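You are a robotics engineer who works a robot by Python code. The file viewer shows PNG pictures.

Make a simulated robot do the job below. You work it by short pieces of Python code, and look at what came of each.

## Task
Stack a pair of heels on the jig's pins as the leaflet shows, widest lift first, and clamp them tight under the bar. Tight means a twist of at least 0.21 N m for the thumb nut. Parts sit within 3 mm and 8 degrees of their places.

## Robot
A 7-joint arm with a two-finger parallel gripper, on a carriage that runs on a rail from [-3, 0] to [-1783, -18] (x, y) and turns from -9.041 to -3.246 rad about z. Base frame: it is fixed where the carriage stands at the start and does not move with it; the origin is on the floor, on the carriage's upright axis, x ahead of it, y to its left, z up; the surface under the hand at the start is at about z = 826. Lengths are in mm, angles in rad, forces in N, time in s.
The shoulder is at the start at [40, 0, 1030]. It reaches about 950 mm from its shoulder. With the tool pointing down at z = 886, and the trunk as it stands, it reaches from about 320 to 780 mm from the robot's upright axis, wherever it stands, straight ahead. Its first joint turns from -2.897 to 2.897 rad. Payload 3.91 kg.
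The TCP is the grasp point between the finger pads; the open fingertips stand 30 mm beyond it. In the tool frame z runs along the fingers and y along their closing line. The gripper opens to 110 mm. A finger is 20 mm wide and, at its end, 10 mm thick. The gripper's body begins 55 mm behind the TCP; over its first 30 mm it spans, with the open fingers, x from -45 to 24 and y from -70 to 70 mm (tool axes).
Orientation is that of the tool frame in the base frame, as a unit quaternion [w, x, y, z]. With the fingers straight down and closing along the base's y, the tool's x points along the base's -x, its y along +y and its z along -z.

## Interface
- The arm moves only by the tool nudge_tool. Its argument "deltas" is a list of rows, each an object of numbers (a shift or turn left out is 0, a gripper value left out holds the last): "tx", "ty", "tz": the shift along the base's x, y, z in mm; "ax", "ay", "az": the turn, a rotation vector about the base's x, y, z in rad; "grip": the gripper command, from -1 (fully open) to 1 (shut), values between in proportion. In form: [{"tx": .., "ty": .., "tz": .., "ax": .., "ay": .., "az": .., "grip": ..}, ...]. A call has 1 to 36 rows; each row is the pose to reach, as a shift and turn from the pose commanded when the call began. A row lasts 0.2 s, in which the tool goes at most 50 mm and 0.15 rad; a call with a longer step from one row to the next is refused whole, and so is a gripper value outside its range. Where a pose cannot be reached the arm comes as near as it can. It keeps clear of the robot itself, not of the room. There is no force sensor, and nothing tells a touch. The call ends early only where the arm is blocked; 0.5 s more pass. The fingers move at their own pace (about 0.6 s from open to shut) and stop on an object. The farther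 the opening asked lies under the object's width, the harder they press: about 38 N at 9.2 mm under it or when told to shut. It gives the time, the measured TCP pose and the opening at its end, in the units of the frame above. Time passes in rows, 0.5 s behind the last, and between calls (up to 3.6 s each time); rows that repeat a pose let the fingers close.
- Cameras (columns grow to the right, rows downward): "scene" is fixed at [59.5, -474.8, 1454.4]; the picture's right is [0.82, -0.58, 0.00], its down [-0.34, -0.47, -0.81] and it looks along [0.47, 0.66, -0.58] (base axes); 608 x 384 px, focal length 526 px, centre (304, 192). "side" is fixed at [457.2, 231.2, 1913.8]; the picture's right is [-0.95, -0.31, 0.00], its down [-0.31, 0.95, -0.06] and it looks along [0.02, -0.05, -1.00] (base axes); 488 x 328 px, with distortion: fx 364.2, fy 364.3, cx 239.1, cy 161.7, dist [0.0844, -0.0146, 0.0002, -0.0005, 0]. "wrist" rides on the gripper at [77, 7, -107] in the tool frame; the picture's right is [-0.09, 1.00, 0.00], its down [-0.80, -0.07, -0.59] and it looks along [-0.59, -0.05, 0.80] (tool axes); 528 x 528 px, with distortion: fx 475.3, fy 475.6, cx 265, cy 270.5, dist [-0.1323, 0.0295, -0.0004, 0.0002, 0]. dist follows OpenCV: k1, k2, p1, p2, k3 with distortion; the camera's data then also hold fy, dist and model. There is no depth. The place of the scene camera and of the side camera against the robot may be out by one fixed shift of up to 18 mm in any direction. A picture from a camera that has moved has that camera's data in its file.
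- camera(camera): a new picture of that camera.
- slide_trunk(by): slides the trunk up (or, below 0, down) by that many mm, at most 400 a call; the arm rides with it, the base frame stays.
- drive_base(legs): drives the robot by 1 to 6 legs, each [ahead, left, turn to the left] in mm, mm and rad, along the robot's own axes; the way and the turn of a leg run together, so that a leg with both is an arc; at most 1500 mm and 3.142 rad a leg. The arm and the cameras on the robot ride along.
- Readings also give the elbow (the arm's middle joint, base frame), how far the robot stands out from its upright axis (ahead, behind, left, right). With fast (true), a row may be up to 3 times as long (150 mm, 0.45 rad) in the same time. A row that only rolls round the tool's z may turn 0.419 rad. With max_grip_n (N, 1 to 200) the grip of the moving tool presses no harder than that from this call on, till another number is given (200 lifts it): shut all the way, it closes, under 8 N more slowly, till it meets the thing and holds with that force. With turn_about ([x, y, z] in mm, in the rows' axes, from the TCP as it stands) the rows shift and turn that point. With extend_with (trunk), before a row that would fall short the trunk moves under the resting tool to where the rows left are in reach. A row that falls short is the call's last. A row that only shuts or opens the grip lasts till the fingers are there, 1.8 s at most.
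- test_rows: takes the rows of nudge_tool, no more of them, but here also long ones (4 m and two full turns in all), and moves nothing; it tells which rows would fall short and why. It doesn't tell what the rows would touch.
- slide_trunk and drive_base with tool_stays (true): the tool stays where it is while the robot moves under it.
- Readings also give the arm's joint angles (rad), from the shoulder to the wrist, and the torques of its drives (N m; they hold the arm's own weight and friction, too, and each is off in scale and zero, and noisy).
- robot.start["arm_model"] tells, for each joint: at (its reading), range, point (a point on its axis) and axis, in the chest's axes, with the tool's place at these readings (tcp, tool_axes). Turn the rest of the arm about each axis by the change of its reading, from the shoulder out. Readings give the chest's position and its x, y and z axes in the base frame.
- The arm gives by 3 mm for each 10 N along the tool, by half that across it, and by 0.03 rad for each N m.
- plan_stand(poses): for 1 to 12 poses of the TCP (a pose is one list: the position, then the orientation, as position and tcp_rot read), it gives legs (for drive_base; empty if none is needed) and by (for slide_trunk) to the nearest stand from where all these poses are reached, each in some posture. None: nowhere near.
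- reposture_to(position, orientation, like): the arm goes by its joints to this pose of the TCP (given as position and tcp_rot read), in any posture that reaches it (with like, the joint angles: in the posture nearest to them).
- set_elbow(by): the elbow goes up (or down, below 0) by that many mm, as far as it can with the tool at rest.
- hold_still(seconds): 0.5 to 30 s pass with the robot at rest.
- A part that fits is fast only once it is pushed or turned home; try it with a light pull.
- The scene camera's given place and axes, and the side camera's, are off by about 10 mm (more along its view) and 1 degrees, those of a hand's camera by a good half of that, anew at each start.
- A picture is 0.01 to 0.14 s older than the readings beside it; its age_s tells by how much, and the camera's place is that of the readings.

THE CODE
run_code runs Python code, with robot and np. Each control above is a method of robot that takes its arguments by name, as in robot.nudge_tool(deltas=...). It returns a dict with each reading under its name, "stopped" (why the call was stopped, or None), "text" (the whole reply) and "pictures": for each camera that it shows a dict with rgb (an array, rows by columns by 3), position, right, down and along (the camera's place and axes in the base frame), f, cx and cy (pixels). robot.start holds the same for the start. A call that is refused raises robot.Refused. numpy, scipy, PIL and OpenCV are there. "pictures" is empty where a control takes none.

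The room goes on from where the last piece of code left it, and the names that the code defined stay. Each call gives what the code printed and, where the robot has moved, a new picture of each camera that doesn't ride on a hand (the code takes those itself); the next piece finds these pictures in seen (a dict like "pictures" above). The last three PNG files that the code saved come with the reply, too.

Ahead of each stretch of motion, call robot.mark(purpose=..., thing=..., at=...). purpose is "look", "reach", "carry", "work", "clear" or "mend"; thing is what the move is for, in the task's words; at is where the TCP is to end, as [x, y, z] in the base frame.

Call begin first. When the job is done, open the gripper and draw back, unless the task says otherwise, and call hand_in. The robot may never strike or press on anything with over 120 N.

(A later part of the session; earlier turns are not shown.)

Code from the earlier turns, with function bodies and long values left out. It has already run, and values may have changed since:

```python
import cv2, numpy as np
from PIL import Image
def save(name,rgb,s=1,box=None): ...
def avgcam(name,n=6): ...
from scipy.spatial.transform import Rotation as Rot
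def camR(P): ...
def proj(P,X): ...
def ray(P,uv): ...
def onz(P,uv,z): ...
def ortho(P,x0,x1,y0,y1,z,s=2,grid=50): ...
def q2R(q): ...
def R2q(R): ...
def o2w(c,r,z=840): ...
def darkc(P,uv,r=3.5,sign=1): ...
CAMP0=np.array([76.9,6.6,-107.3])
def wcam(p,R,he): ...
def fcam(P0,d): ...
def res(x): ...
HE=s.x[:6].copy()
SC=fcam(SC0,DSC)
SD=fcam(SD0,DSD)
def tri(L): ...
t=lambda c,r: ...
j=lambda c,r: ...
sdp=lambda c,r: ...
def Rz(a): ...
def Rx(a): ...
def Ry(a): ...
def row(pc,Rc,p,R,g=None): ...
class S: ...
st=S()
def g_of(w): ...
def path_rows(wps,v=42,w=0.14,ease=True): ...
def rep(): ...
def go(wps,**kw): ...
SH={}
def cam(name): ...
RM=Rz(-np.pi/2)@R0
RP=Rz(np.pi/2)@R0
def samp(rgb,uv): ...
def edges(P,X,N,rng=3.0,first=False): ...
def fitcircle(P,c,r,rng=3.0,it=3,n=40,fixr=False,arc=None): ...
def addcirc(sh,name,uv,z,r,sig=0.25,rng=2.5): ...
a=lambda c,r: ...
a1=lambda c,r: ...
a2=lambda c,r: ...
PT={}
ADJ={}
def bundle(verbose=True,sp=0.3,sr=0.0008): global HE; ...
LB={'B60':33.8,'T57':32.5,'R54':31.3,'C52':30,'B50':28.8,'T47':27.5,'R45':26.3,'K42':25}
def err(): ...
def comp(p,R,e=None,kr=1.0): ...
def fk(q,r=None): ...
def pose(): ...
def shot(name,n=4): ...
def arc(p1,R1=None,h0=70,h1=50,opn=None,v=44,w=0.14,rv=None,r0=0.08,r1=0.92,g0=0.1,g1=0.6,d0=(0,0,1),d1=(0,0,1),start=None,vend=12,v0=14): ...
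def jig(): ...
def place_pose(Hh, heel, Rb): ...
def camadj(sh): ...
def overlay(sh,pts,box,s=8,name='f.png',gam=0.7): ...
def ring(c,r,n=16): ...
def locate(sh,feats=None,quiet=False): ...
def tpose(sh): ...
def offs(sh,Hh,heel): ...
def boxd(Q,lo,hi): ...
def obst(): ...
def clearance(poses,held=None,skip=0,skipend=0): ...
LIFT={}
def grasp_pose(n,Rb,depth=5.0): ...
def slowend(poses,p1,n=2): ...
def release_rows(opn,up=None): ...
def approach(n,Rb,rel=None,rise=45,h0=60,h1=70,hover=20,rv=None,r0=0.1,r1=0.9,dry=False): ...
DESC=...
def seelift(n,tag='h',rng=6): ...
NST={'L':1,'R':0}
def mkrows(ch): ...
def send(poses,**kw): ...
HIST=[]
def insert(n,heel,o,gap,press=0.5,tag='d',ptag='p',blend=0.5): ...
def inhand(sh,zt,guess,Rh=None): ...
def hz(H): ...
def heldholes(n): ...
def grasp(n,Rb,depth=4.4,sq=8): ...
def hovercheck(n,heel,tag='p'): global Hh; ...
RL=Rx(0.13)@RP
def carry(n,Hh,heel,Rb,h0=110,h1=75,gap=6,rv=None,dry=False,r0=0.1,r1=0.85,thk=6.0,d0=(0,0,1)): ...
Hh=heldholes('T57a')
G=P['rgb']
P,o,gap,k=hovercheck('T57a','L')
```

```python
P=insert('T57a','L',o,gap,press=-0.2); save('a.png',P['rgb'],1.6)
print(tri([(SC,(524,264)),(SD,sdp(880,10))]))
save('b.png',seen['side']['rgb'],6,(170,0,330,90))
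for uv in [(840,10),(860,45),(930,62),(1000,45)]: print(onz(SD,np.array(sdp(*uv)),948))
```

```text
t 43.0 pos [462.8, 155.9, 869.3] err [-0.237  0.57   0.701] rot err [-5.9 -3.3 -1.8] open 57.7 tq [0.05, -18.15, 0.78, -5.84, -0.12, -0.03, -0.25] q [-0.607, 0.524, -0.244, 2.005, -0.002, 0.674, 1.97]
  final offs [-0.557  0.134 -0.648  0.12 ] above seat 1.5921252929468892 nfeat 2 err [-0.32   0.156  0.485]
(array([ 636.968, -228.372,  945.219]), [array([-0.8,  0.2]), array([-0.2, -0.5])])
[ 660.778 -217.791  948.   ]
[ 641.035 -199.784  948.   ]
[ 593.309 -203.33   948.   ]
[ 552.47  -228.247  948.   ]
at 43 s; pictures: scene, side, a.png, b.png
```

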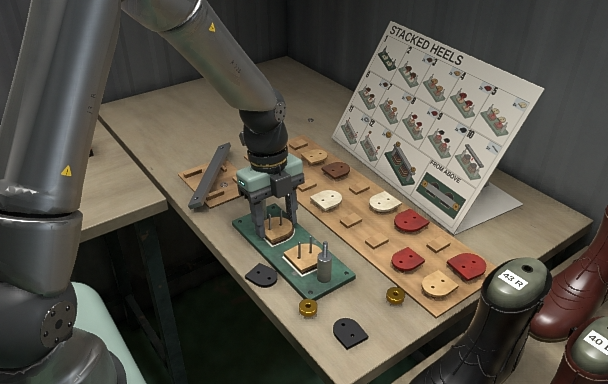

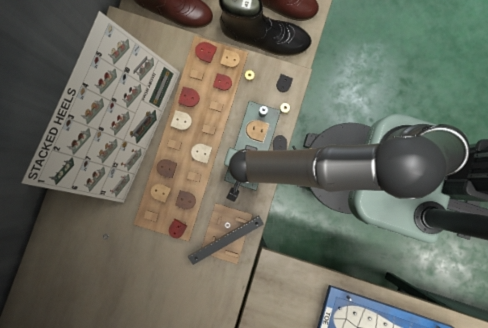

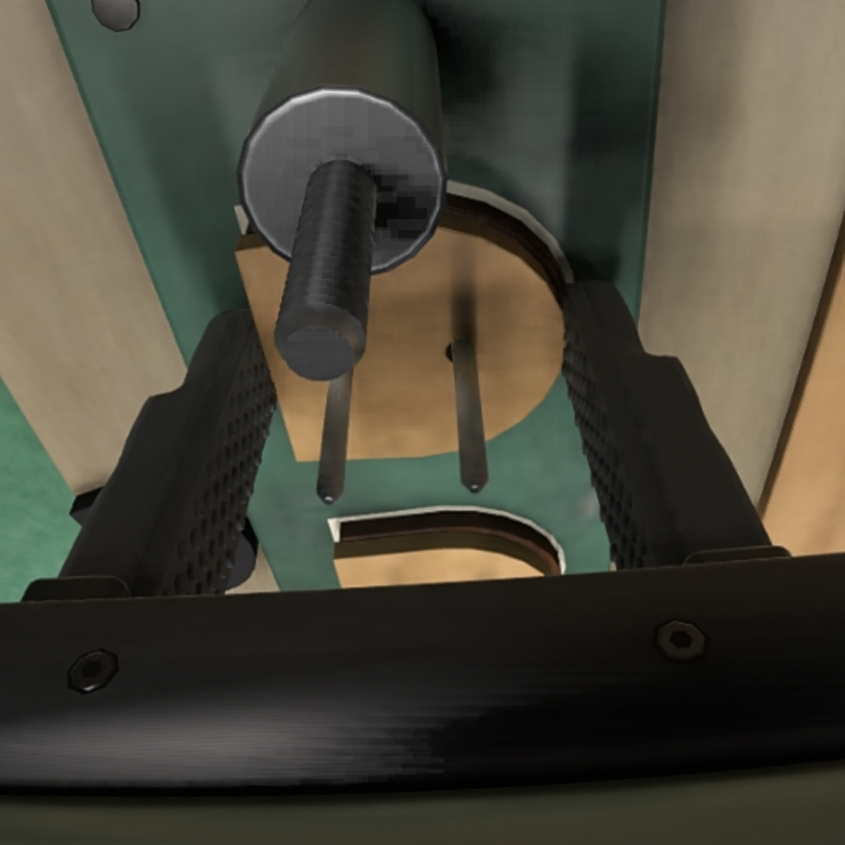

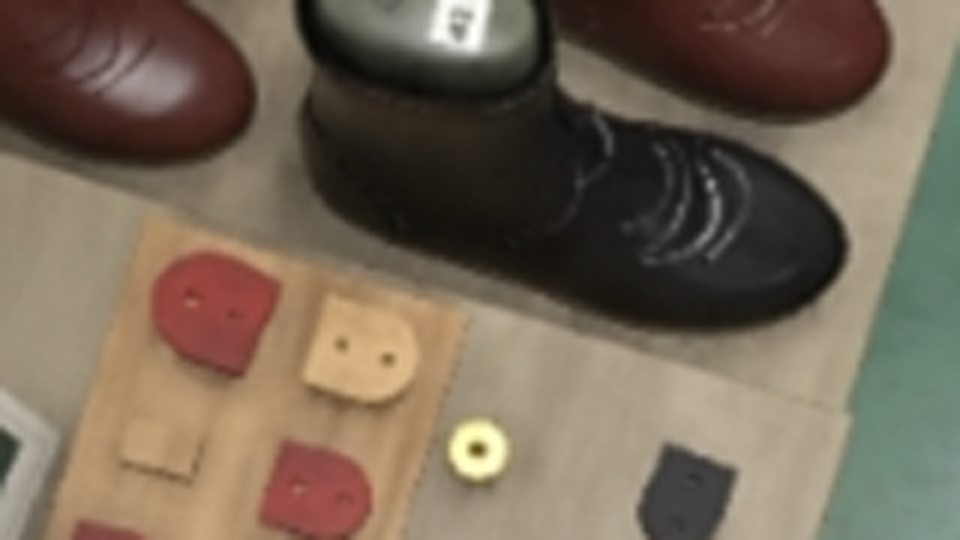

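```python
EXTRA=[(x,-205,z,5) for x in range(560,670,20) for z in range(830,951,20)]
for y in range(-42,381,20):
    for z in range(825,1080,15): EXTRA.append((735+(y+42)*35.5/422+(z-821)*0.578,y,z,1))
approach('R54b',RM,rel=(69,'wide tan lift'),h0=65,h1=70,rise=40)
P=seelift('R54b',rng=8); save('a.png',P['rgb'],1.6)
```

```text
clear [10.5, 17.5, 17.5, 15.0, 29.6, 40.3, 43.5, 55.1, 75.5, 88.6, 67.6, 44.0, 37.8, 37.8]
t 46.5 pos [681.0, -120.3, 883.1] err [-0.498 -1.614 -0.4  ] rot err [1.5 1.4 4.7] open 69.0 tq [-0.39, -25.86, -0.1, -7.52, -0.12, -0.16, -0.27] q [0.054, 0.916, -0.239, 1.192, 0.216, 1.061, 1.339]
  hole [0.106 1.1   0.   ] 3.0 0.049
  hole [0.208 1.413 0.   ] 2.94 0.034
  spacing 23.953040585063107 err [-0.604 -1.347 -1.27 ]
at 46 s; pictures: scene, side, a.png
```

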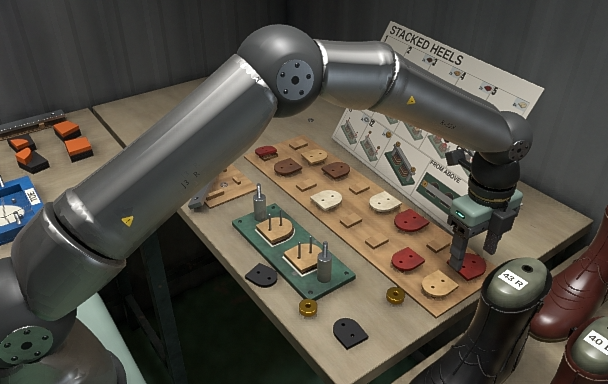

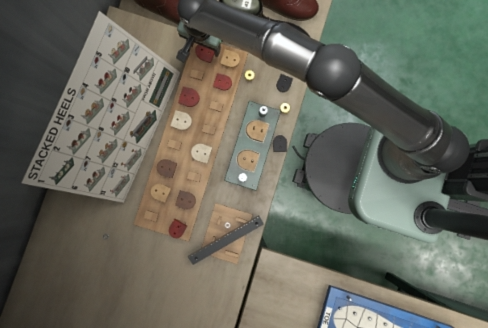

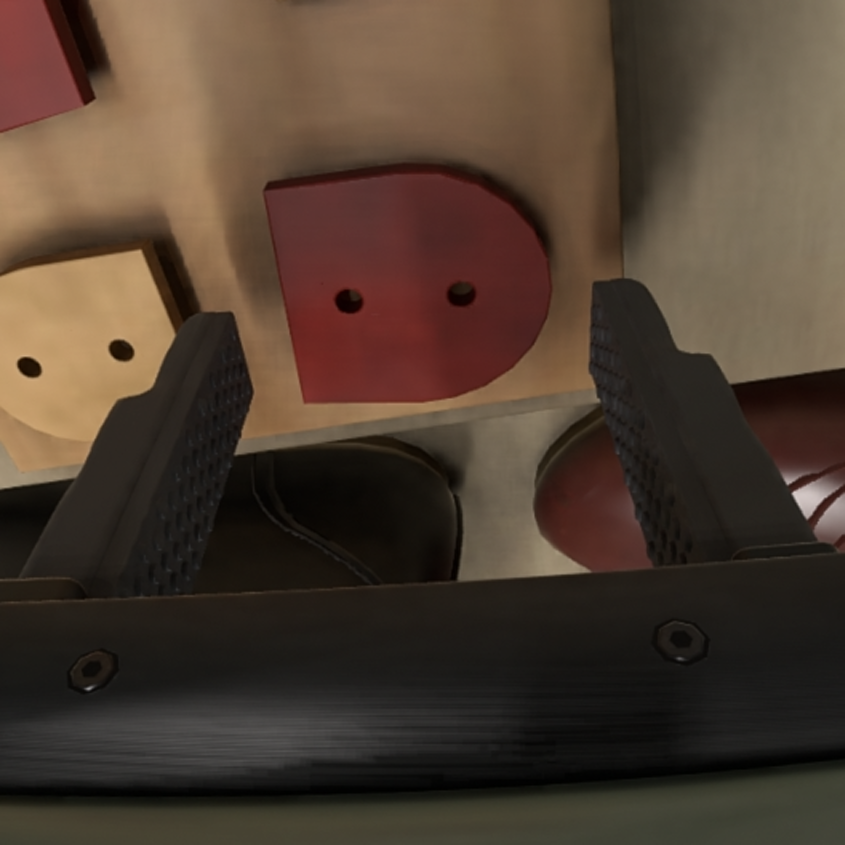

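```python
def dolift(n,Rb,heel,flip=0,h0=80,h1=55,press=-0.2,depth=4.4,**kw):
    global Hh,o,gap
    P=grasp(n,Rb,depth=depth); Hh=heldholes(n); G=P['rgb']; L=26+LB[n[:3]]
    assert abs(st.last['opening']-(L-0.6))<1.5
    carry(n,Hh,heel,Rz(np.pi)@st.Rh if flip else st.Rh,h0=h0,h1=h1,rv=[0,0,flip] if flip else None,**kw)
    P,o,gap,k=hovercheck(n,heel); Hv=P['rgb']; save('a.png',np.hstack([G,Hv]),1.2)
    assert k>=1 and np.abs(o).max()<2.2 and 3<gap<9
    P=insert(n,heel,o,gap,press=press); save('a.png',np.hstack([G[:400],Hv[:400],P['rgb'][:400]]),1.15)
dolift('R54b',RM,'L',h0=85,h1=60)
```

```text
t 47.9 pos [682.2, -116.0, 864.2] err [ 0.125  0.521 -1.062] rot err [-1.3  1.5 -0.4] open 56.4 tq [-0.02, -24.95, 0.04, -7.91, -0.03, -0.17, -0.27] q [0.049, 0.942, -0.241, 1.194, 0.225, 1.033, 1.358]
  off [0.887 0.765 0.425]
  zt pose 26.03 spacing 26.35 holes [ -1.662   9.403  26.221  -1.436 -14.603  26.221]
clear [41.3, 49.6, 72.9, 93.1, 77.2, 58.9, 50.0, 43.7, 37.7, 25.4, 12.9, 8.9, 4.9]
every row is in reach
t 50.8 pos [463.9, 153.4, 918.7] err [1.245 0.627 1.415] rot err [2.8 0.  1.1] open 56.4 tq [0.28, -16.17, 1.07, -7.24, -0.02, -0.13, -0.29] q [-0.496, 0.403, -0.176, 2.016, 0.105, 0.731, 1.805]
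   studL [0.451 0.253 0.   ] 3.0 0.018 True
   postL [0.409 0.272 0.   ] 11.32 0.041 True
  slip [-0.062  0.07   0.022  0.043] adj [-0.426 -0.236  0.084] err [0.525 0.446 0.424]
  offs [0.518 0.797 0.482 0.786] gap 6.918336088952287 nfeat 2
t 52.4 pos [462.8, 152.1, 874.0] err [ 0.633 -0.155 -0.202] rot err [0. 0. 3.] open 56.4 tq [-0.55, -16.16, 1.07, -6.09, -0.13, -0.07, -0.25] q [-0.48, 0.483, -0.162, 2.04, 0.131, 0.627, 1.78]
  final offs [ 0.084 -0.137  0.047 -0.168] above seat -0.05033211107445368 nfeat 2 err [0.586 0.052 0.171]
at 52 s; pictures: scene, side, a.png
```

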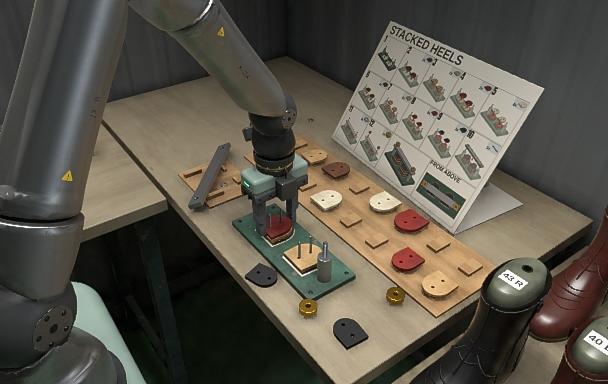

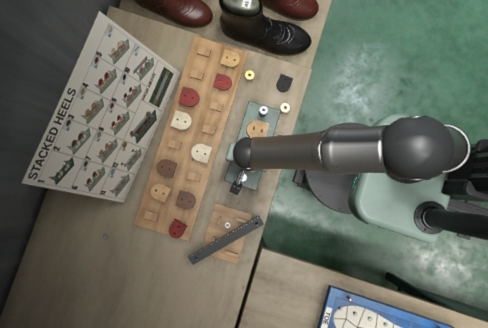

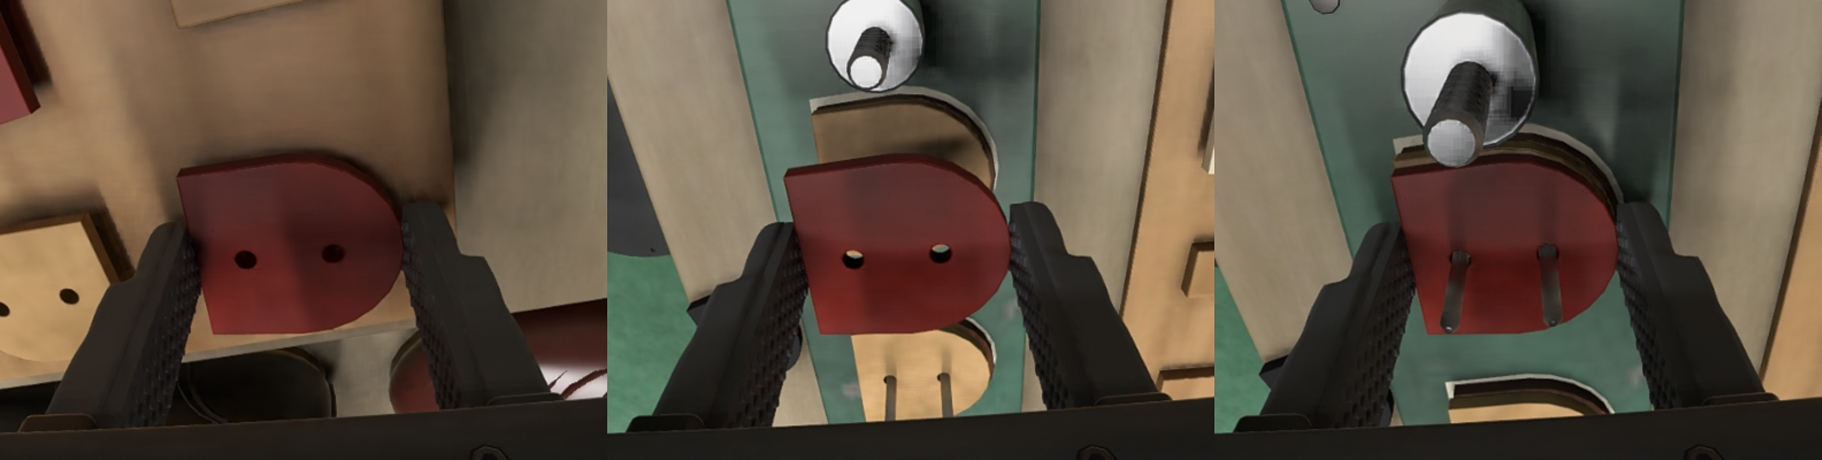

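```python
approach('R54a',RM,rel=(68,'wide red lift'),h0=55,h1=60,rise=35)
P=seelift('R54a'); save('a.png',P['rgb'],1.4)
tg,R=grasp_pose('R54a',RM,4.4); print(clearance([(tg,R,st.g)]))
```

```text
clear [10.8, 17.8, 17.8, 14.3, 25.4, 41.0, 58.9, 82.3, 70.2, 42.9, 30.8, 27.5]
t 55.8 pos [680.9, 28.0, 882.3] err [ 0.157  0.751 -1.2  ] rot err [1.4 1.4 5.7] open 68.3 tq [-0.8, -25.54, 0.43, -7.62, -0.09, -0.15, -0.28] q [-0.154, 0.883, -0.195, 1.25, 0.178, 1.026, 1.494]
  hole [0.066 0.694 0.   ] 2.96 0.028
  hole [0.065 0.761 0.   ] 2.98 0.027
  spacing 23.994222959660036 err [ 0.221  0.43  -1.695]
[17.7]
at 56 s; pictures: scene, side, a.png
```

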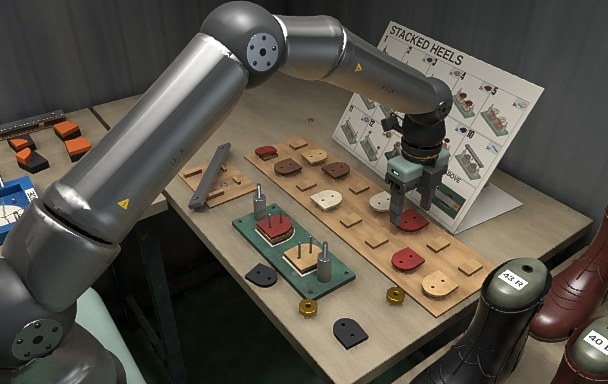

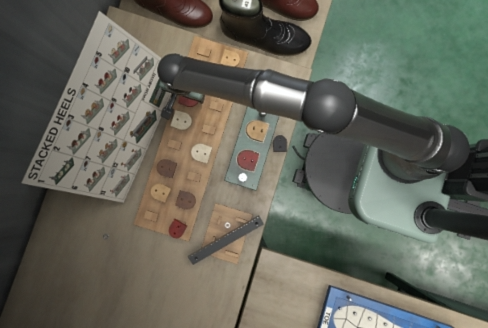

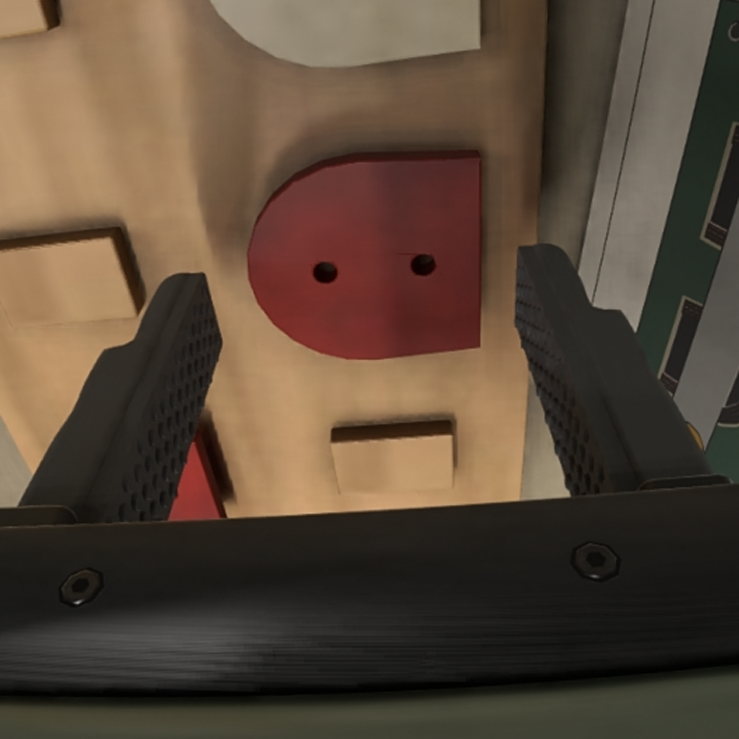

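```python
dolift('R54a',RM,'R',flip=1,h0=90,h1=65)
```

```text
t 57.1 pos [681.3, 28.1, 864.4] err [ 0.646  0.433 -1.117] rot err [ 1.4 -1.4  2.9] open 56.2 tq [-0.19, -25.45, 0.52, -7.71, -0.07, -0.07, -0.29] q [-0.152, 0.908, -0.192, 1.257, 0.183, 0.995, 1.492]
  off [ 0.055 -0.311  0.149]
  zt pose 25.75 spacing 25.81 holes [-0.065 -9.687 25.785 -0.164 14.338 25.785]
clear [27.0, 40.6, 51.4, 61.4, 70.0, 77.9, 87.2, 97.1, 107.5, 106.1, 101.4, 95.9, 85.9, 76.2, 67.9, 61.2, 56.2, 53.1, 45.0, 37.9, 31.8, 26.6, 22.3, 19.9, 12.9, 8.9, 4.9]
every row is in reach
t 62.8 pos [464.1, 58.0, 916.5] err [ 0.851 -1.043 -0.35 ] rot err [ 2.8 -2.8  0.8] open 56.2 tq [-0.72, -15.5, 3.33, -6.45, -0.17, -0.03, -0.24] q [0.309, 0.398, 0.522, 2.089, -0.293, 0.721, -1.183]
   studR [ 0.012 -0.369  0.   ] 3.31 0.04 False
   postR [-0.014 -1.109  0.   ] 11.32 0.037 True
  slip [ 0.086  0.055 -0.009  0.069] adj [0.008 1.014 0.159] err [ 0.358 -0.234 -0.984]
  offs [0.268 0.088 0.229 0.075] gap 5.511736127802237 nfeat 1
t 64.4 pos [463.0, 58.2, 874.9] err [ 0.07  -0.695 -0.273] rot err [ 4.3 -4.2  1.3] open 56.2 tq [1.17, -16.36, 3.27, -5.0, -0.22, 0.32, -0.35] q [0.284, 0.483, 0.496, 2.117, -0.384, 0.623, -1.108]
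  final offs [-0.604 -0.519 -0.642 -0.518] above seat 0.9842602113122894 nfeat 2 err [-0.24  -0.713 -0.195]
at 64 s; pictures: scene, side, a.png
```

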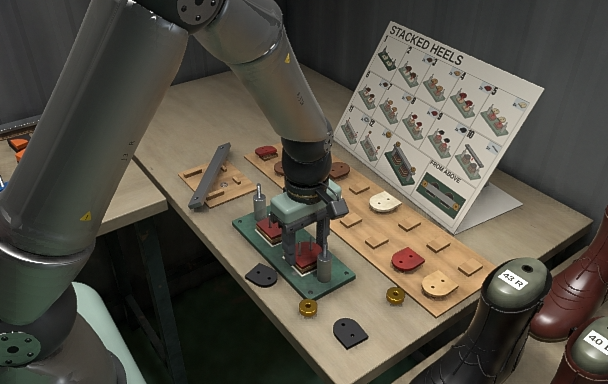

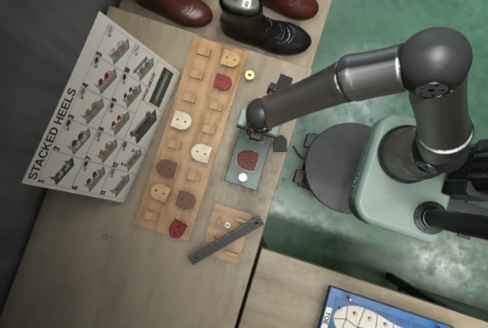

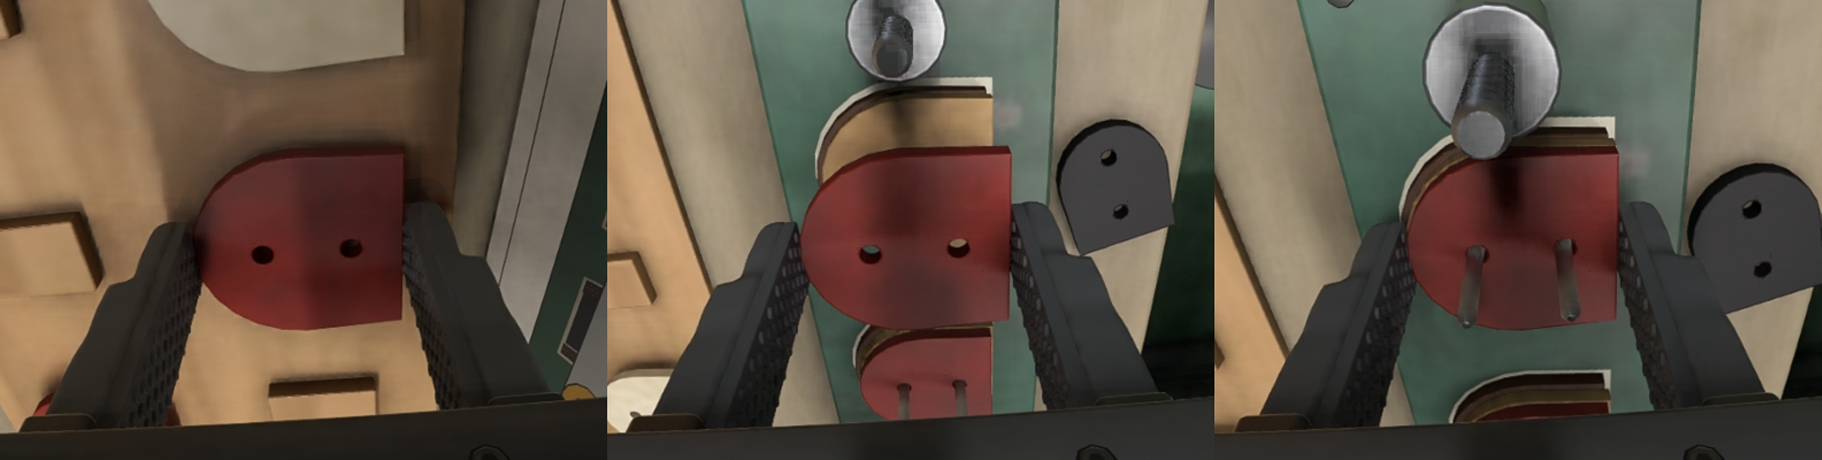

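```python
ESS=np.array([0.2,-0.15,0.1])
def insert(n,heel,o,gap,press=0.0,tag='d',ptag='p',blend=0.3):
    eh=(tpose(n+ptag)[0]-st.pc)
    c=-o.mean(0)-blend*(ESS-eh)[:2]; d=o[0]-o[1]; da=float(-d[1]/24.)
    ztop=PT['tLn'][2]+2; zb=830.4+6*NST[heel]; total=gap+ztop-zb+press+0.7*(ESS-eh)[2]
    b=st.pc+np.r_[c,0]; R=Rz(da)@st.Rc
    wp=[dict(p=b-[0,0,gap*0.5],R=R),dict(p=b-[0,0,gap+1.5])]
    if total>gap+9: wp+=[dict(p=b-[0,0,gap+7])]
    if total>gap+15: wp+=[dict(p=b-[0,0,total-4],v=17)]
    wp+=[dict(p=b-[0,0,total])]
    go(wp)
    P=shot(n+tag); p,R,k=locate(n+tag,quiet=True); o2,g2=offs(n+tag,Hh,heel)
    print('  final offs',o2.ravel(),'above seat',g2+ztop-zb,'nfeat',k,'err',p-st.pc); NST[heel]+=1; HIST.append((n,heel,eh,(p-st.pc)))
    return P
approach('C52b',RP,rel=(68,'wide red lift'),h0=50,h1=55,rise=35)
P=seelift('C52b'); save('a.png',P['rgb'],1.2)
```

```text
clear [10.9, 17.9, 17.9, 15.3, 28.1, 39.0, 43.0, 61.1, 68.8, 70.6]
t 67.1 pos [600.9, 171.2, 882.9] err [ 0.987 -1.402 -0.6  ] rot err [1.4 1.4 5.2] open 68.2 tq [0.22, -22.99, 5.36, -6.77, -0.16, -0.14, -0.33] q [0.017, 0.789, 0.476, 1.52, -0.417, 0.935, -0.997]
  hole [-0.014 -0.552  0.   ] 2.92 0.026
  hole [ 0.036 -0.502  0.   ] 2.91 0.031
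  spacing 23.944037362385817 err [ 0.152 -1.663 -1.037]
at 67 s; pictures: scene, side, a.png
```

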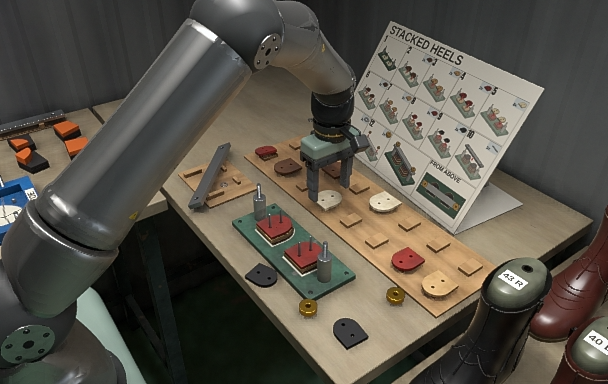

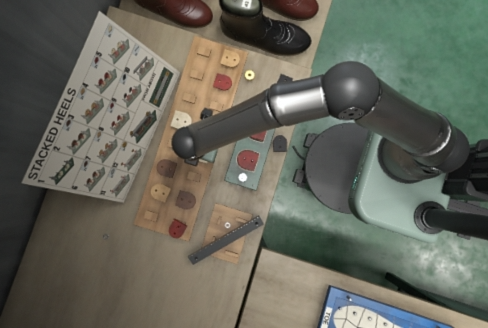

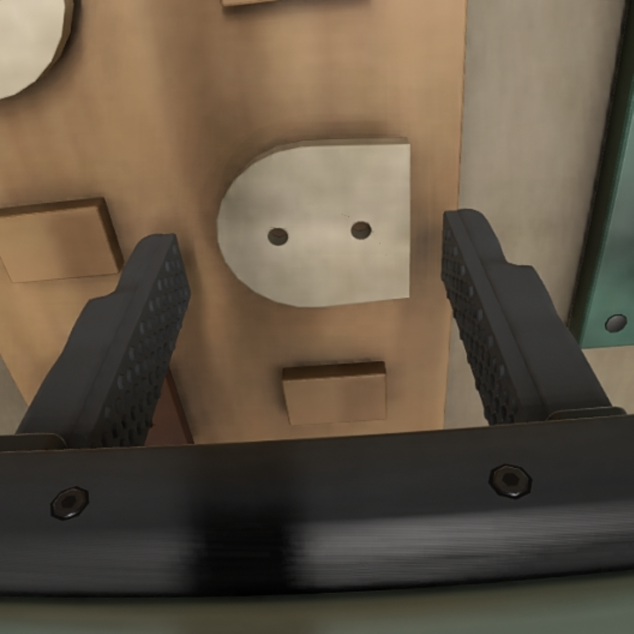

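```python
dolift('C52b',RP,'R',h0=80,h1=50,press=0)
```

```text
t 68.5 pos [598.9, 172.8, 864.7] err [-0.918 -0.435 -0.422] rot err [ 0.   0.  -1.3] open 55.1 tq [0.17, -22.88, 5.07, -6.61, -0.12, -0.15, -0.27] q [0.005, 0.815, 0.463, 1.525, -0.426, 0.902, -0.977]
  off [-0.835  0.528  0.036]
  zt pose 25.64 spacing 26.21 holes [  0.437 -10.252  25.981   0.51   13.735  25.981]
clear [67.4, 61.5, 47.0, 42.4, 36.3, 27.0, 12.9, 8.9, 4.9]
every row is in reach
t 70.6 pos [462.1, 59.7, 915.5] err [-0.562  0.089 -1.546] rot err [ 0.   0.  -0.5] open 55.1 tq [0.16, -15.57, 4.11, -6.22, -0.1, -0.12, -0.34] q [0.312, 0.401, 0.532, 2.091, -0.304, 0.723, -1.162]
   studR [-0.202  0.326  0.   ] 3.48 0.036 False
   postR [-0.381 -0.286  0.   ] 11.3 0.043 True
  slip [-0.03  -0.015 -0.02  -0.001] adj [0.347 0.26  0.056] err [-0.004  0.013 -1.638]
  offs [-0.112  0.362 -0.112  0.31 ] gap 4.863479660073381 nfeat 1
t 72.1 pos [462.7, 59.9, 880.6] err [-0.013  0.576 -0.001] rot err [ 1.4 -1.4  1.6] open 55.1 tq [0.27, -15.17, 3.7, -5.33, -0.05, 0.1, -0.29] q [0.272, 0.471, 0.487, 2.112, -0.363, 0.639, -1.112]
  final offs [0.063 0.176 0.064 0.119] above seat 0.508280034752147 nfeat 2 err [0.072 0.108 0.09 ]
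at 72 s; pictures: scene, side, a.png
```

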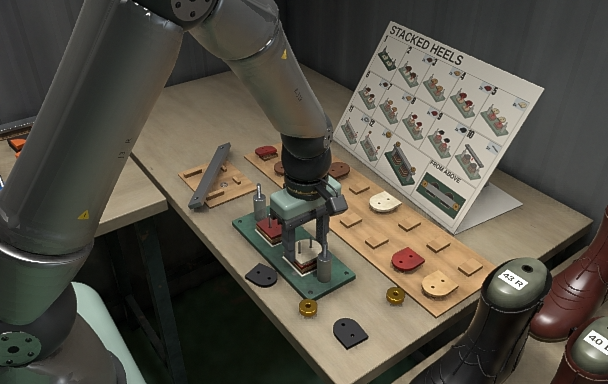

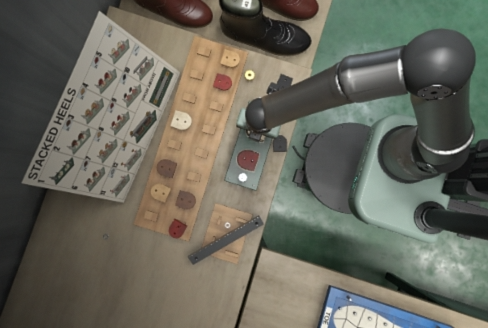

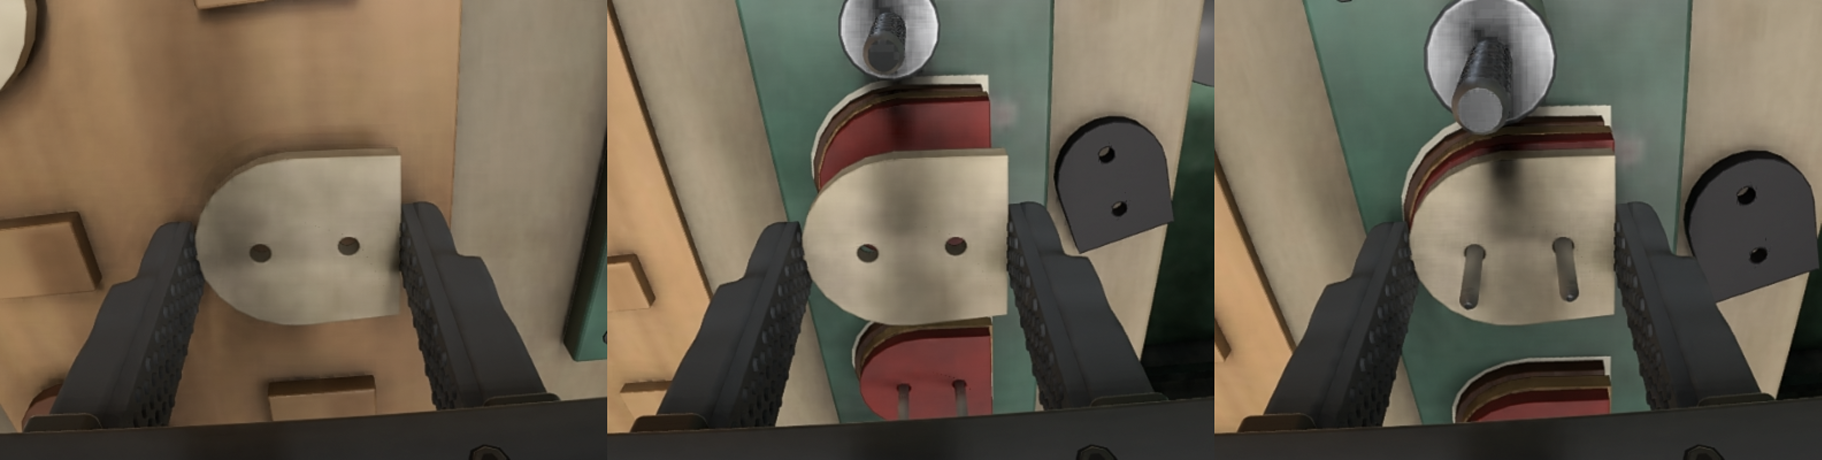

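```python
approach('C52a',RP,rel=(67,'cream lift'),h0=45,h1=55,rise=30)
P=seelift('C52a'); save('a.png',P['rgb'],1.2)
```

```text
clear [10.5, 17.6, 12.7, 23.9, 35.2, 67.8, 79.0, 50.6, 37.0, 34.3]
t 74.7 pos [682.2, 100.6, 883.0] err [ 1.554  0.247 -0.5  ] rot err [ 0.   0.  -3.6] open 67.0 tq [0.06, -25.62, 4.76, -7.18, -0.16, -0.13, -0.24] q [0.084, 0.937, 0.442, 1.208, -0.401, 1.08, -1.19]
  hole [-0.055  0.143  0.   ] 2.92 0.021
  hole [0.012 0.131 0.   ] 2.94 0.02
  spacing 24.069845066714098 err [ 0.583 -0.274 -0.366]
at 75 s; pictures: scene, side, a.png
```

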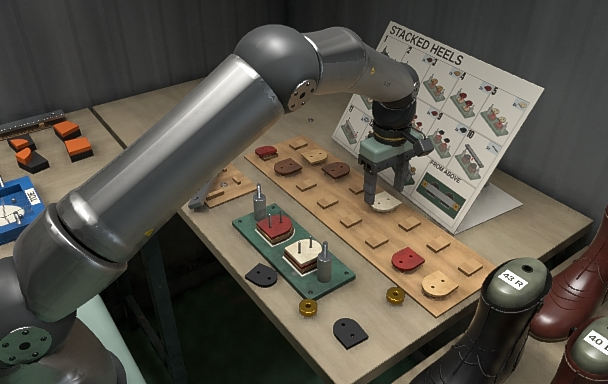

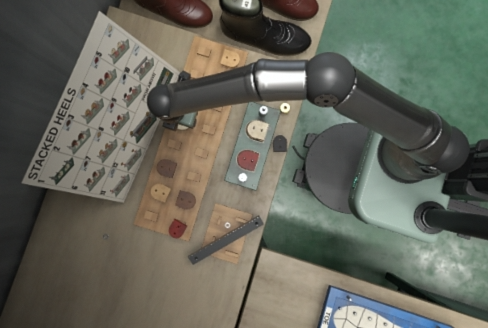

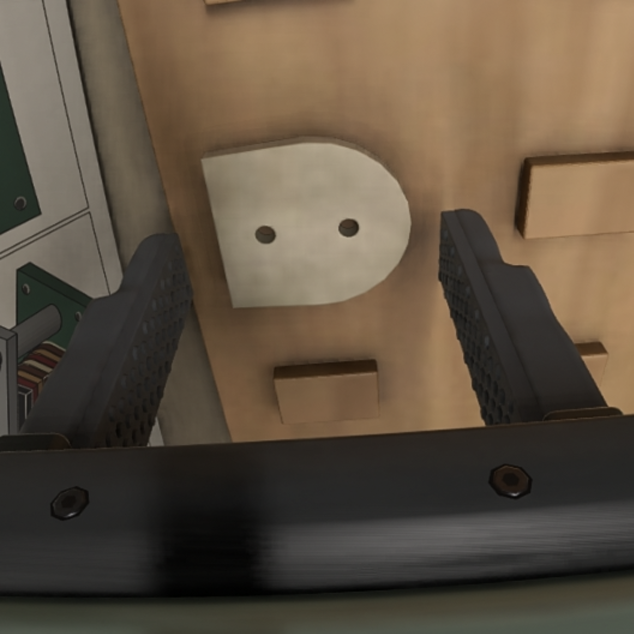

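```python
dolift('C52a',RP,'L',flip=-1,h0=90,h1=65,press=0)
```

```text
t 76.6 pos [680.4, 99.6, 864.8] err [ 0.183 -1.084  0.08 ] rot err [ 1.4 -1.4 -3. ] open 54.7 tq [-0.08, -24.96, 5.28, -7.57, -0.13, -0.01, -0.3] q [0.082, 0.958, 0.433, 1.223, -0.408, 1.044, -1.183]
  off [-0.259 -1.014  0.612]
  zt pose 26.21 spacing 25.85 holes [ -0.417  10.334  25.996  -0.483 -13.723  25.996]
clear [33.5, 47.7, 58.2, 66.4, 75.9, 86.3, 94.8, 103.5, 110.9, 104.5, 99.1, 94.9, 90.7, 84.4, 76.6, 68.1, 59.9, 53.5, 49.0, 46.6, 45.5, 38.8, 31.5, 22.2, 12.9, 8.9, 4.9]
every row is in reach
t 82.5 pos [463.3, 151.1, 917.4] err [ 1.525 -0.537  0.339] rot err [-4.2 -4.3  2. ] open 54.7 tq [0.1, -16.28, 1.25, -7.12, -0.11, 0.03, -0.29] q [-0.499, 0.4, -0.183, 2.023, 0.103, 0.726, 1.815]
   studL [0.659 0.169 0.   ] 2.99 0.018 True
   postL [0.642 0.145 0.   ] 11.32 0.047 True
  slip [-0.065 -0.027 -0.065 -0.035] adj [-0.631 -0.144  0.096] err [ 0.293 -0.426 -0.064]
  offs [ 0.301 -0.191  0.233 -0.29 ] gap 6.430020424097506 nfeat 2
t 84.3 pos [461.1, 151.8, 880.9] err [-0.436  0.005  0.749] rot err [0.  0.  0.5] open 54.7 tq [-0.52, -15.54, 1.1, -6.16, 0.03, -0.1, -0.23] q [-0.489, 0.471, -0.171, 2.042, 0.127, 0.639, 1.803]
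  final offs [-0.331  0.222 -0.4    0.284] above seat -0.0990705264304097 nfeat 2 err [-0.024 -0.142 -0.052]
at 84 s; pictures: scene, side, a.png
```

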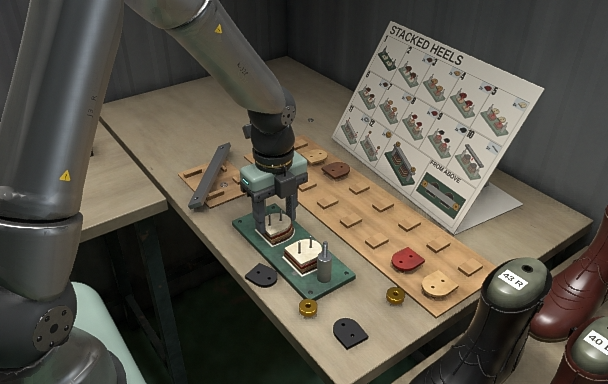

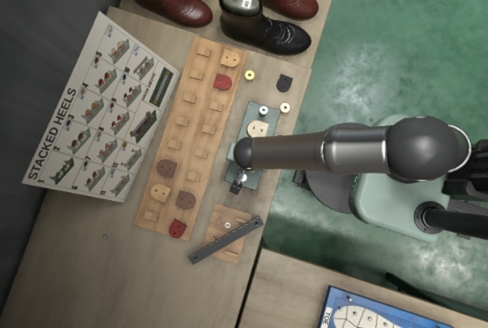

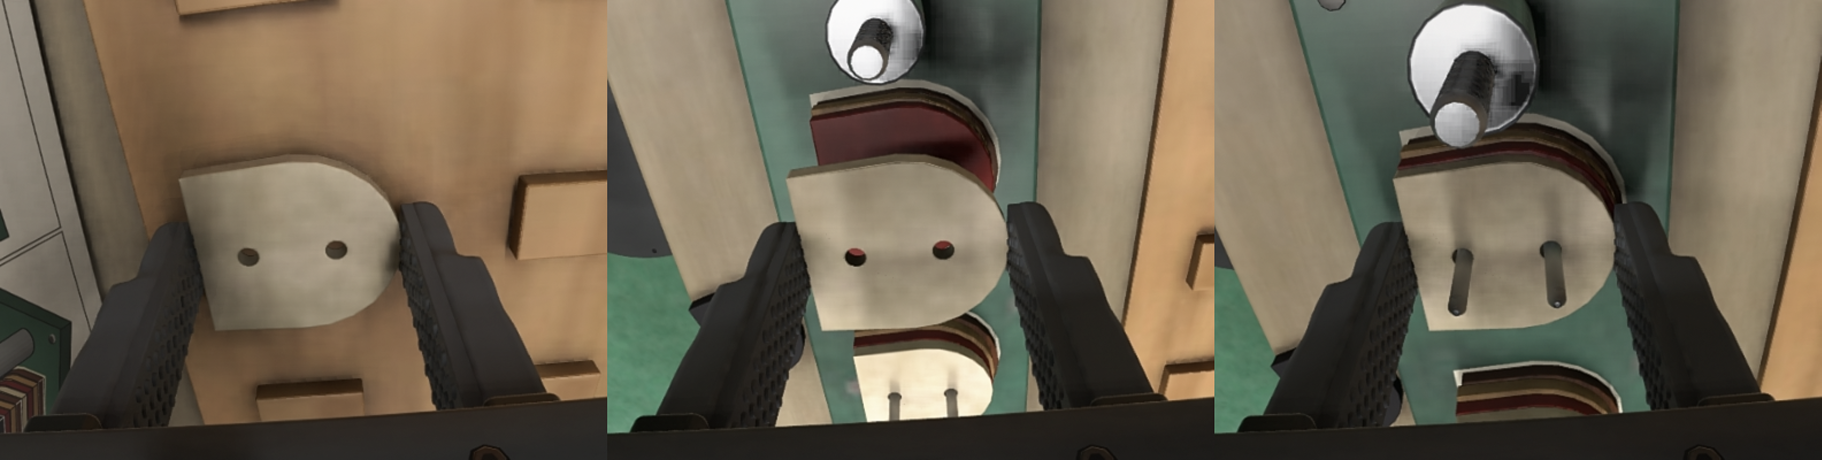

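```python
approach('B50a',RM,rel=(66,'cream lift'),h0=60,h1=60,rise=30)
P=seelift('B50a'); save('a.png',P['rgb'],1.2)
```

```text
clear [10.7, 17.4, 14.9, 19.9, 23.5, 51.7, 83.2, 82.7, 58.1, 46.0, 43.4]
t 87.2 pos [684.5, 246.6, 883.6] err [1.727 0.095 0.1  ] rot err [ 4.3 -1.4  2.8] open 65.8 tq [-0.18, -26.99, 0.7, -7.83, -0.08, -0.17, -0.31] q [-0.426, 1.026, -0.136, 0.955, 0.131, 1.168, 1.862]
  hole [0.316 0.302 0.   ] 2.96 0.029
  hole [0.382 0.378 0.   ] 2.95 0.04
  spacing 23.93272517486408 err [ 1.639  0.503 -0.56 ]
at 87 s; pictures: scene, side, a.png
```

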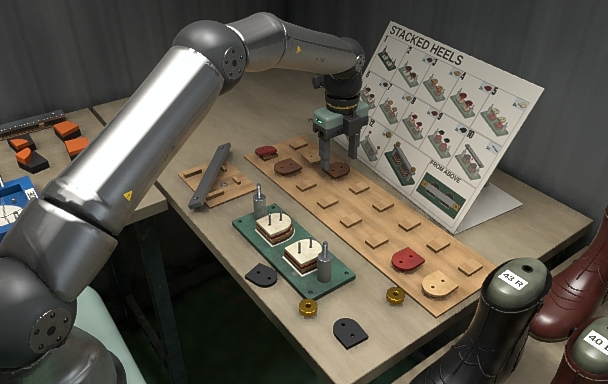

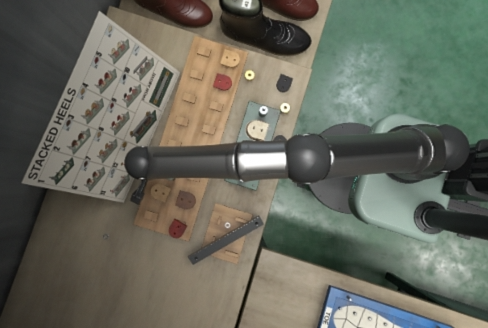

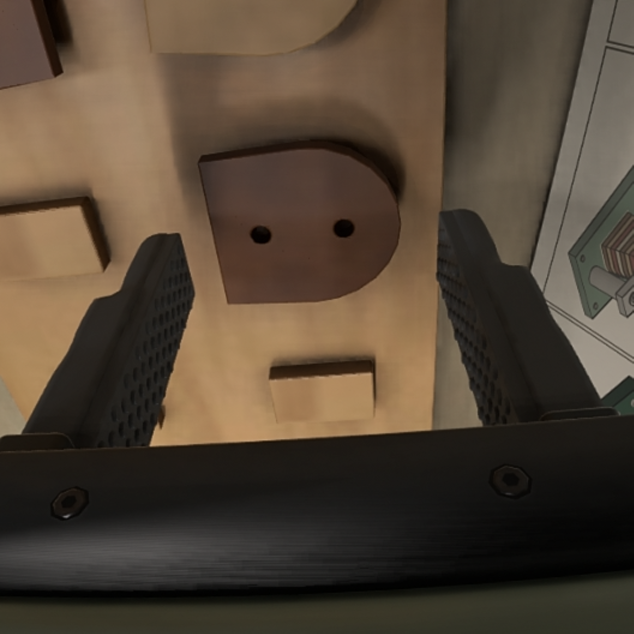

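```python
dolift('B50a',RM,'L',h0=85,h1=65,press=0)
```

```text
t 88.5 pos [683.4, 246.4, 863.4] err [ 1.425 -0.089 -1.436] rot err [ 4.2 -1.4  5.9] open 53.6 tq [0.08, -26.95, 0.79, -8.28, -0.09, -0.11, -0.3] q [-0.428, 1.044, -0.136, 0.976, 0.134, 1.127, 1.861]
  off [-0.212 -0.306 -0.46 ]
  zt pose 25.14 spacing 25.45 holes [ -0.458  10.935  25.323  -0.393 -13.071  25.323]
clear [42.9, 59.9, 90.2, 85.6, 58.2, 31.2, 15.9, 15.6, 12.9, 8.9, 4.9]
every row is in reach
t 91.2 pos [460.5, 150.9, 915.7] err [-0.647 -0.714 -0.688] rot err [-2.8 -0.  -0.6] open 53.6 tq [-0.47, -16.38, 1.07, -6.6, -0.06, -0.16, -0.25] q [-0.494, 0.403, -0.178, 2.023, 0.103, 0.724, 1.813]
   studL [-0.034  0.141  0.   ] 3.0 0.015 True
   postL [-0.066  0.144  0.   ] 11.33 0.048 True
  slip [0.028 0.012 0.05  0.02 ] adj [ 0.041 -0.135  0.027] err [ 0.214 -0.361 -0.874]
  offs [ 0.129 -0.035  0.127 -0.058] gap 5.626797652300638 nfeat 2
t 92.4 pos [462.9, 149.7, 886.1] err [ 1.877 -1.898  0.385] rot err [-1.4 -1.4  0.3] open 53.6 tq [-0.8, -15.09, 0.89, -4.58, -0.17, -0.01, -0.21] q [-0.482, 0.459, -0.168, 2.04, 0.122, 0.649, 1.794]
  final offs [ 1.19  -0.998  1.188 -1.019] above seat 0.6748899823415968 nfeat 2 err [ 1.374 -1.353  0.485]
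at 92 s; pictures: scene, side, a.png
```

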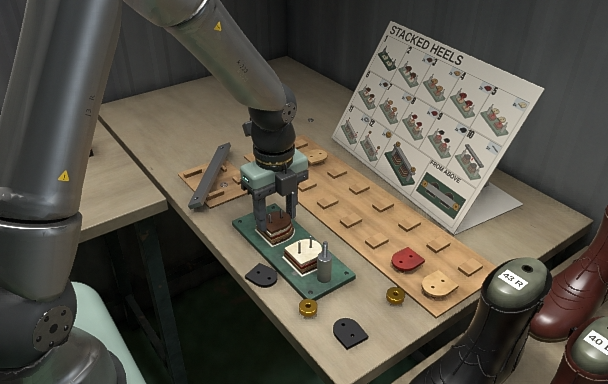

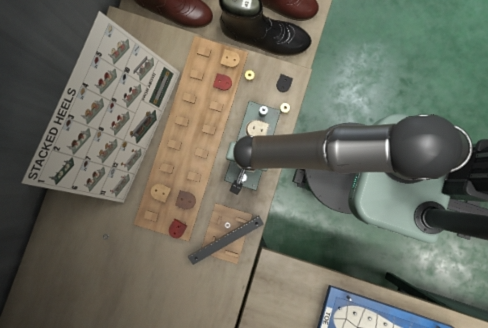

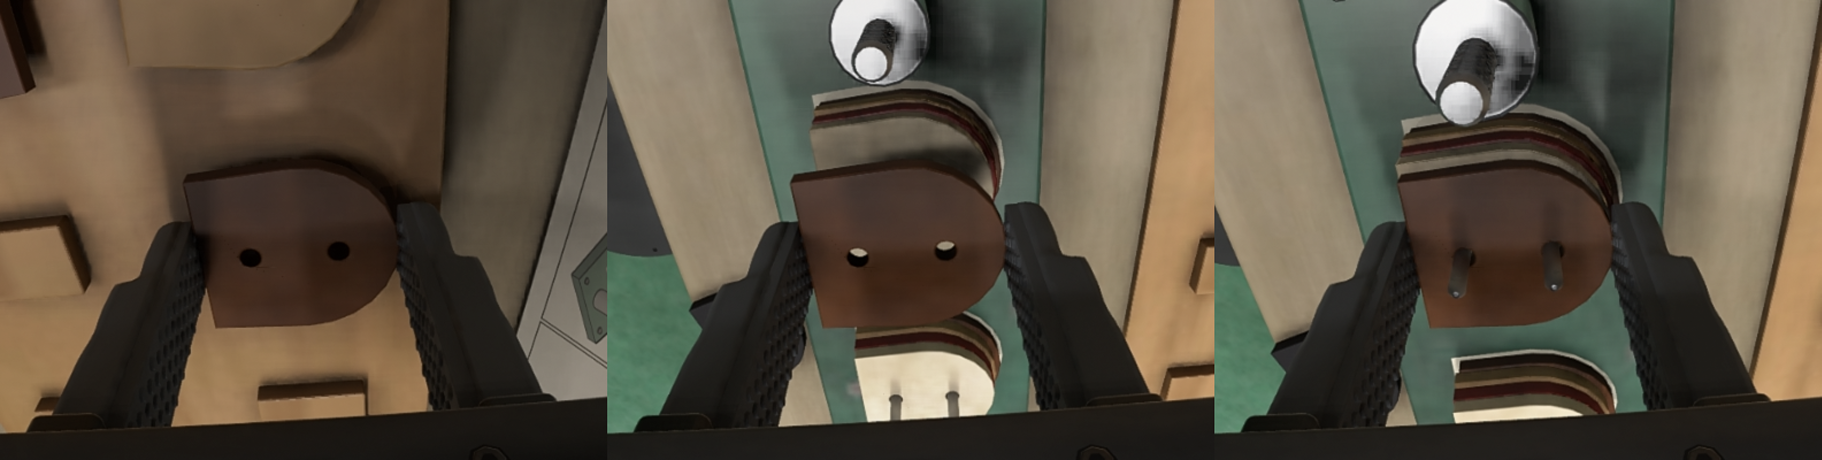

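```python
approach('B50b',RM,rel=(66,'narrow brown lift'),h0=70,h1=70,rise=35)
P=seelift('B50b'); save('a.png',P['rgb'],1.2)
```

```text
clear [10.8, 18.0, 18.0, 24.1, 16.4, 18.4, 40.5, 73.9, 98.8, 97.9, 95.8]
t 95.2 pos [595.2, 318.9, 882.3] err [ 0.131  0.275 -1.2  ] rot err [-2.8 -0.   4. ] open 66.7 tq [0.26, -25.51, 0.9, -7.87, -0.08, -0.24, -0.34] q [-0.606, 0.874, -0.147, 1.262, 0.131, 1.016, 2.002]
  hole [ 0.312 -0.93   0.   ] 2.97 0.036
  hole [ 0.375 -0.913  0.   ] 2.97 0.024
  spacing 24.065010754064364 err [-0.216 -0.137 -1.191]
at 95 s; pictures: scene, side, a.png
```

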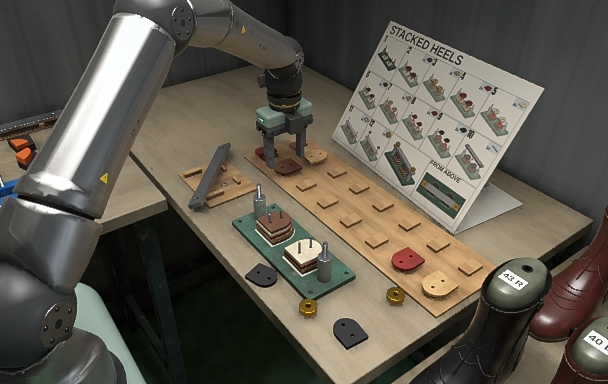

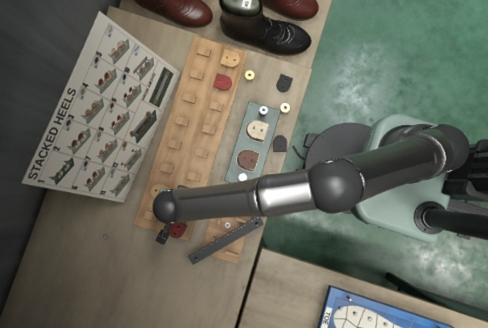

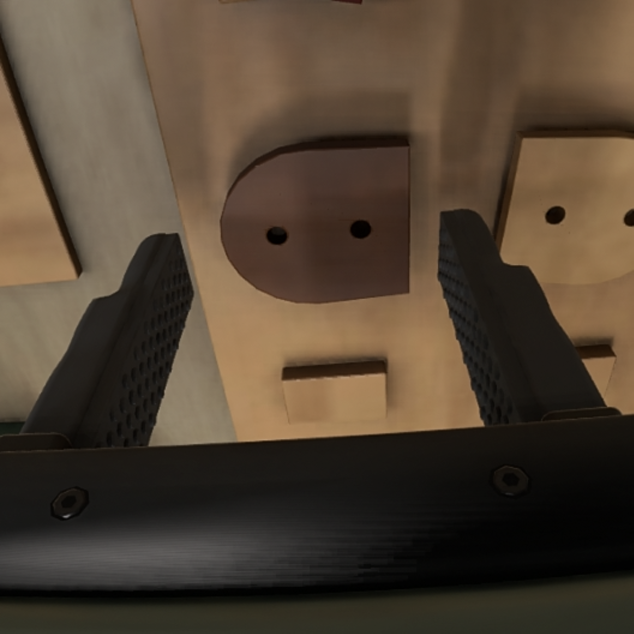

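```python
dolift('B50b',RM,'R',flip=1,h0=100,h1=65,press=0)
```

```text
t 96.5 pos [596.5, 317.5, 865.2] err [ 0.936 -0.298 -0.015] rot err [0.  0.  3.3] open 53.3 tq [0.03, -25.33, 0.51, -7.78, -0.15, -0.08, -0.31] q [-0.602, 0.899, -0.145, 1.264, 0.134, 0.986, 1.997]
  off [0.522 0.121 0.969]
  zt pose 26.57 spacing 25.71 holes [  0.149 -11.067  26.056  -0.08   13.026  26.056]
clear [91.2, 90.0, 89.8, 89.4, 84.0, 74.7, 67.2, 63.8, 58.4, 52.2, 50.6, 49.2, 43.2, 34.5, 31.6, 32.5, 33.7, 37.4, 40.2, 47.0, 47.4, 47.4, 43.2, 29.2, 12.9, 8.9, 4.9]
every row is in reach
t 102.2 pos [463.2, 58.6, 915.8] err [ 1.298 -0.579 -1.32 ] rot err [-2.8 -0.  -1.7] open 53.4 tq [-0.19, -15.42, 3.71, -6.23, -0.13, -0.1, -0.24] q [0.323, 0.405, 0.545, 2.093, -0.316, 0.723, -1.164]
   studR [-0.211  0.043  0.   ] 3.5 0.041 False
   postR [-0.261 -0.621  0.   ] 11.34 0.053 True
  slip [ 0.048  0.03   0.055 -0.008] adj [0.236 0.567 0.097] err [ 0.956 -0.104 -1.872]
  offs [0.873 0.098 0.819 0.091] gap 4.627989412056763 nfeat 1
t 103.6 pos [462.5, 60.2, 887.0] err [1.217 1.101 0.253] rot err [ 0.   0.  -4.3] open 53.4 tq [-0.24, -16.07, 3.36, -5.62, -0.23, -0.12, -0.25] q [0.291, 0.461, 0.508, 2.112, -0.363, 0.653, -1.124]
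  final offs [ 0.16  -0.32   0.105 -0.289] above seat -0.3314303666921887 nfeat 2 err [ 0.851 -0.462 -0.823]
at 104 s; pictures: scene, side, a.png
```

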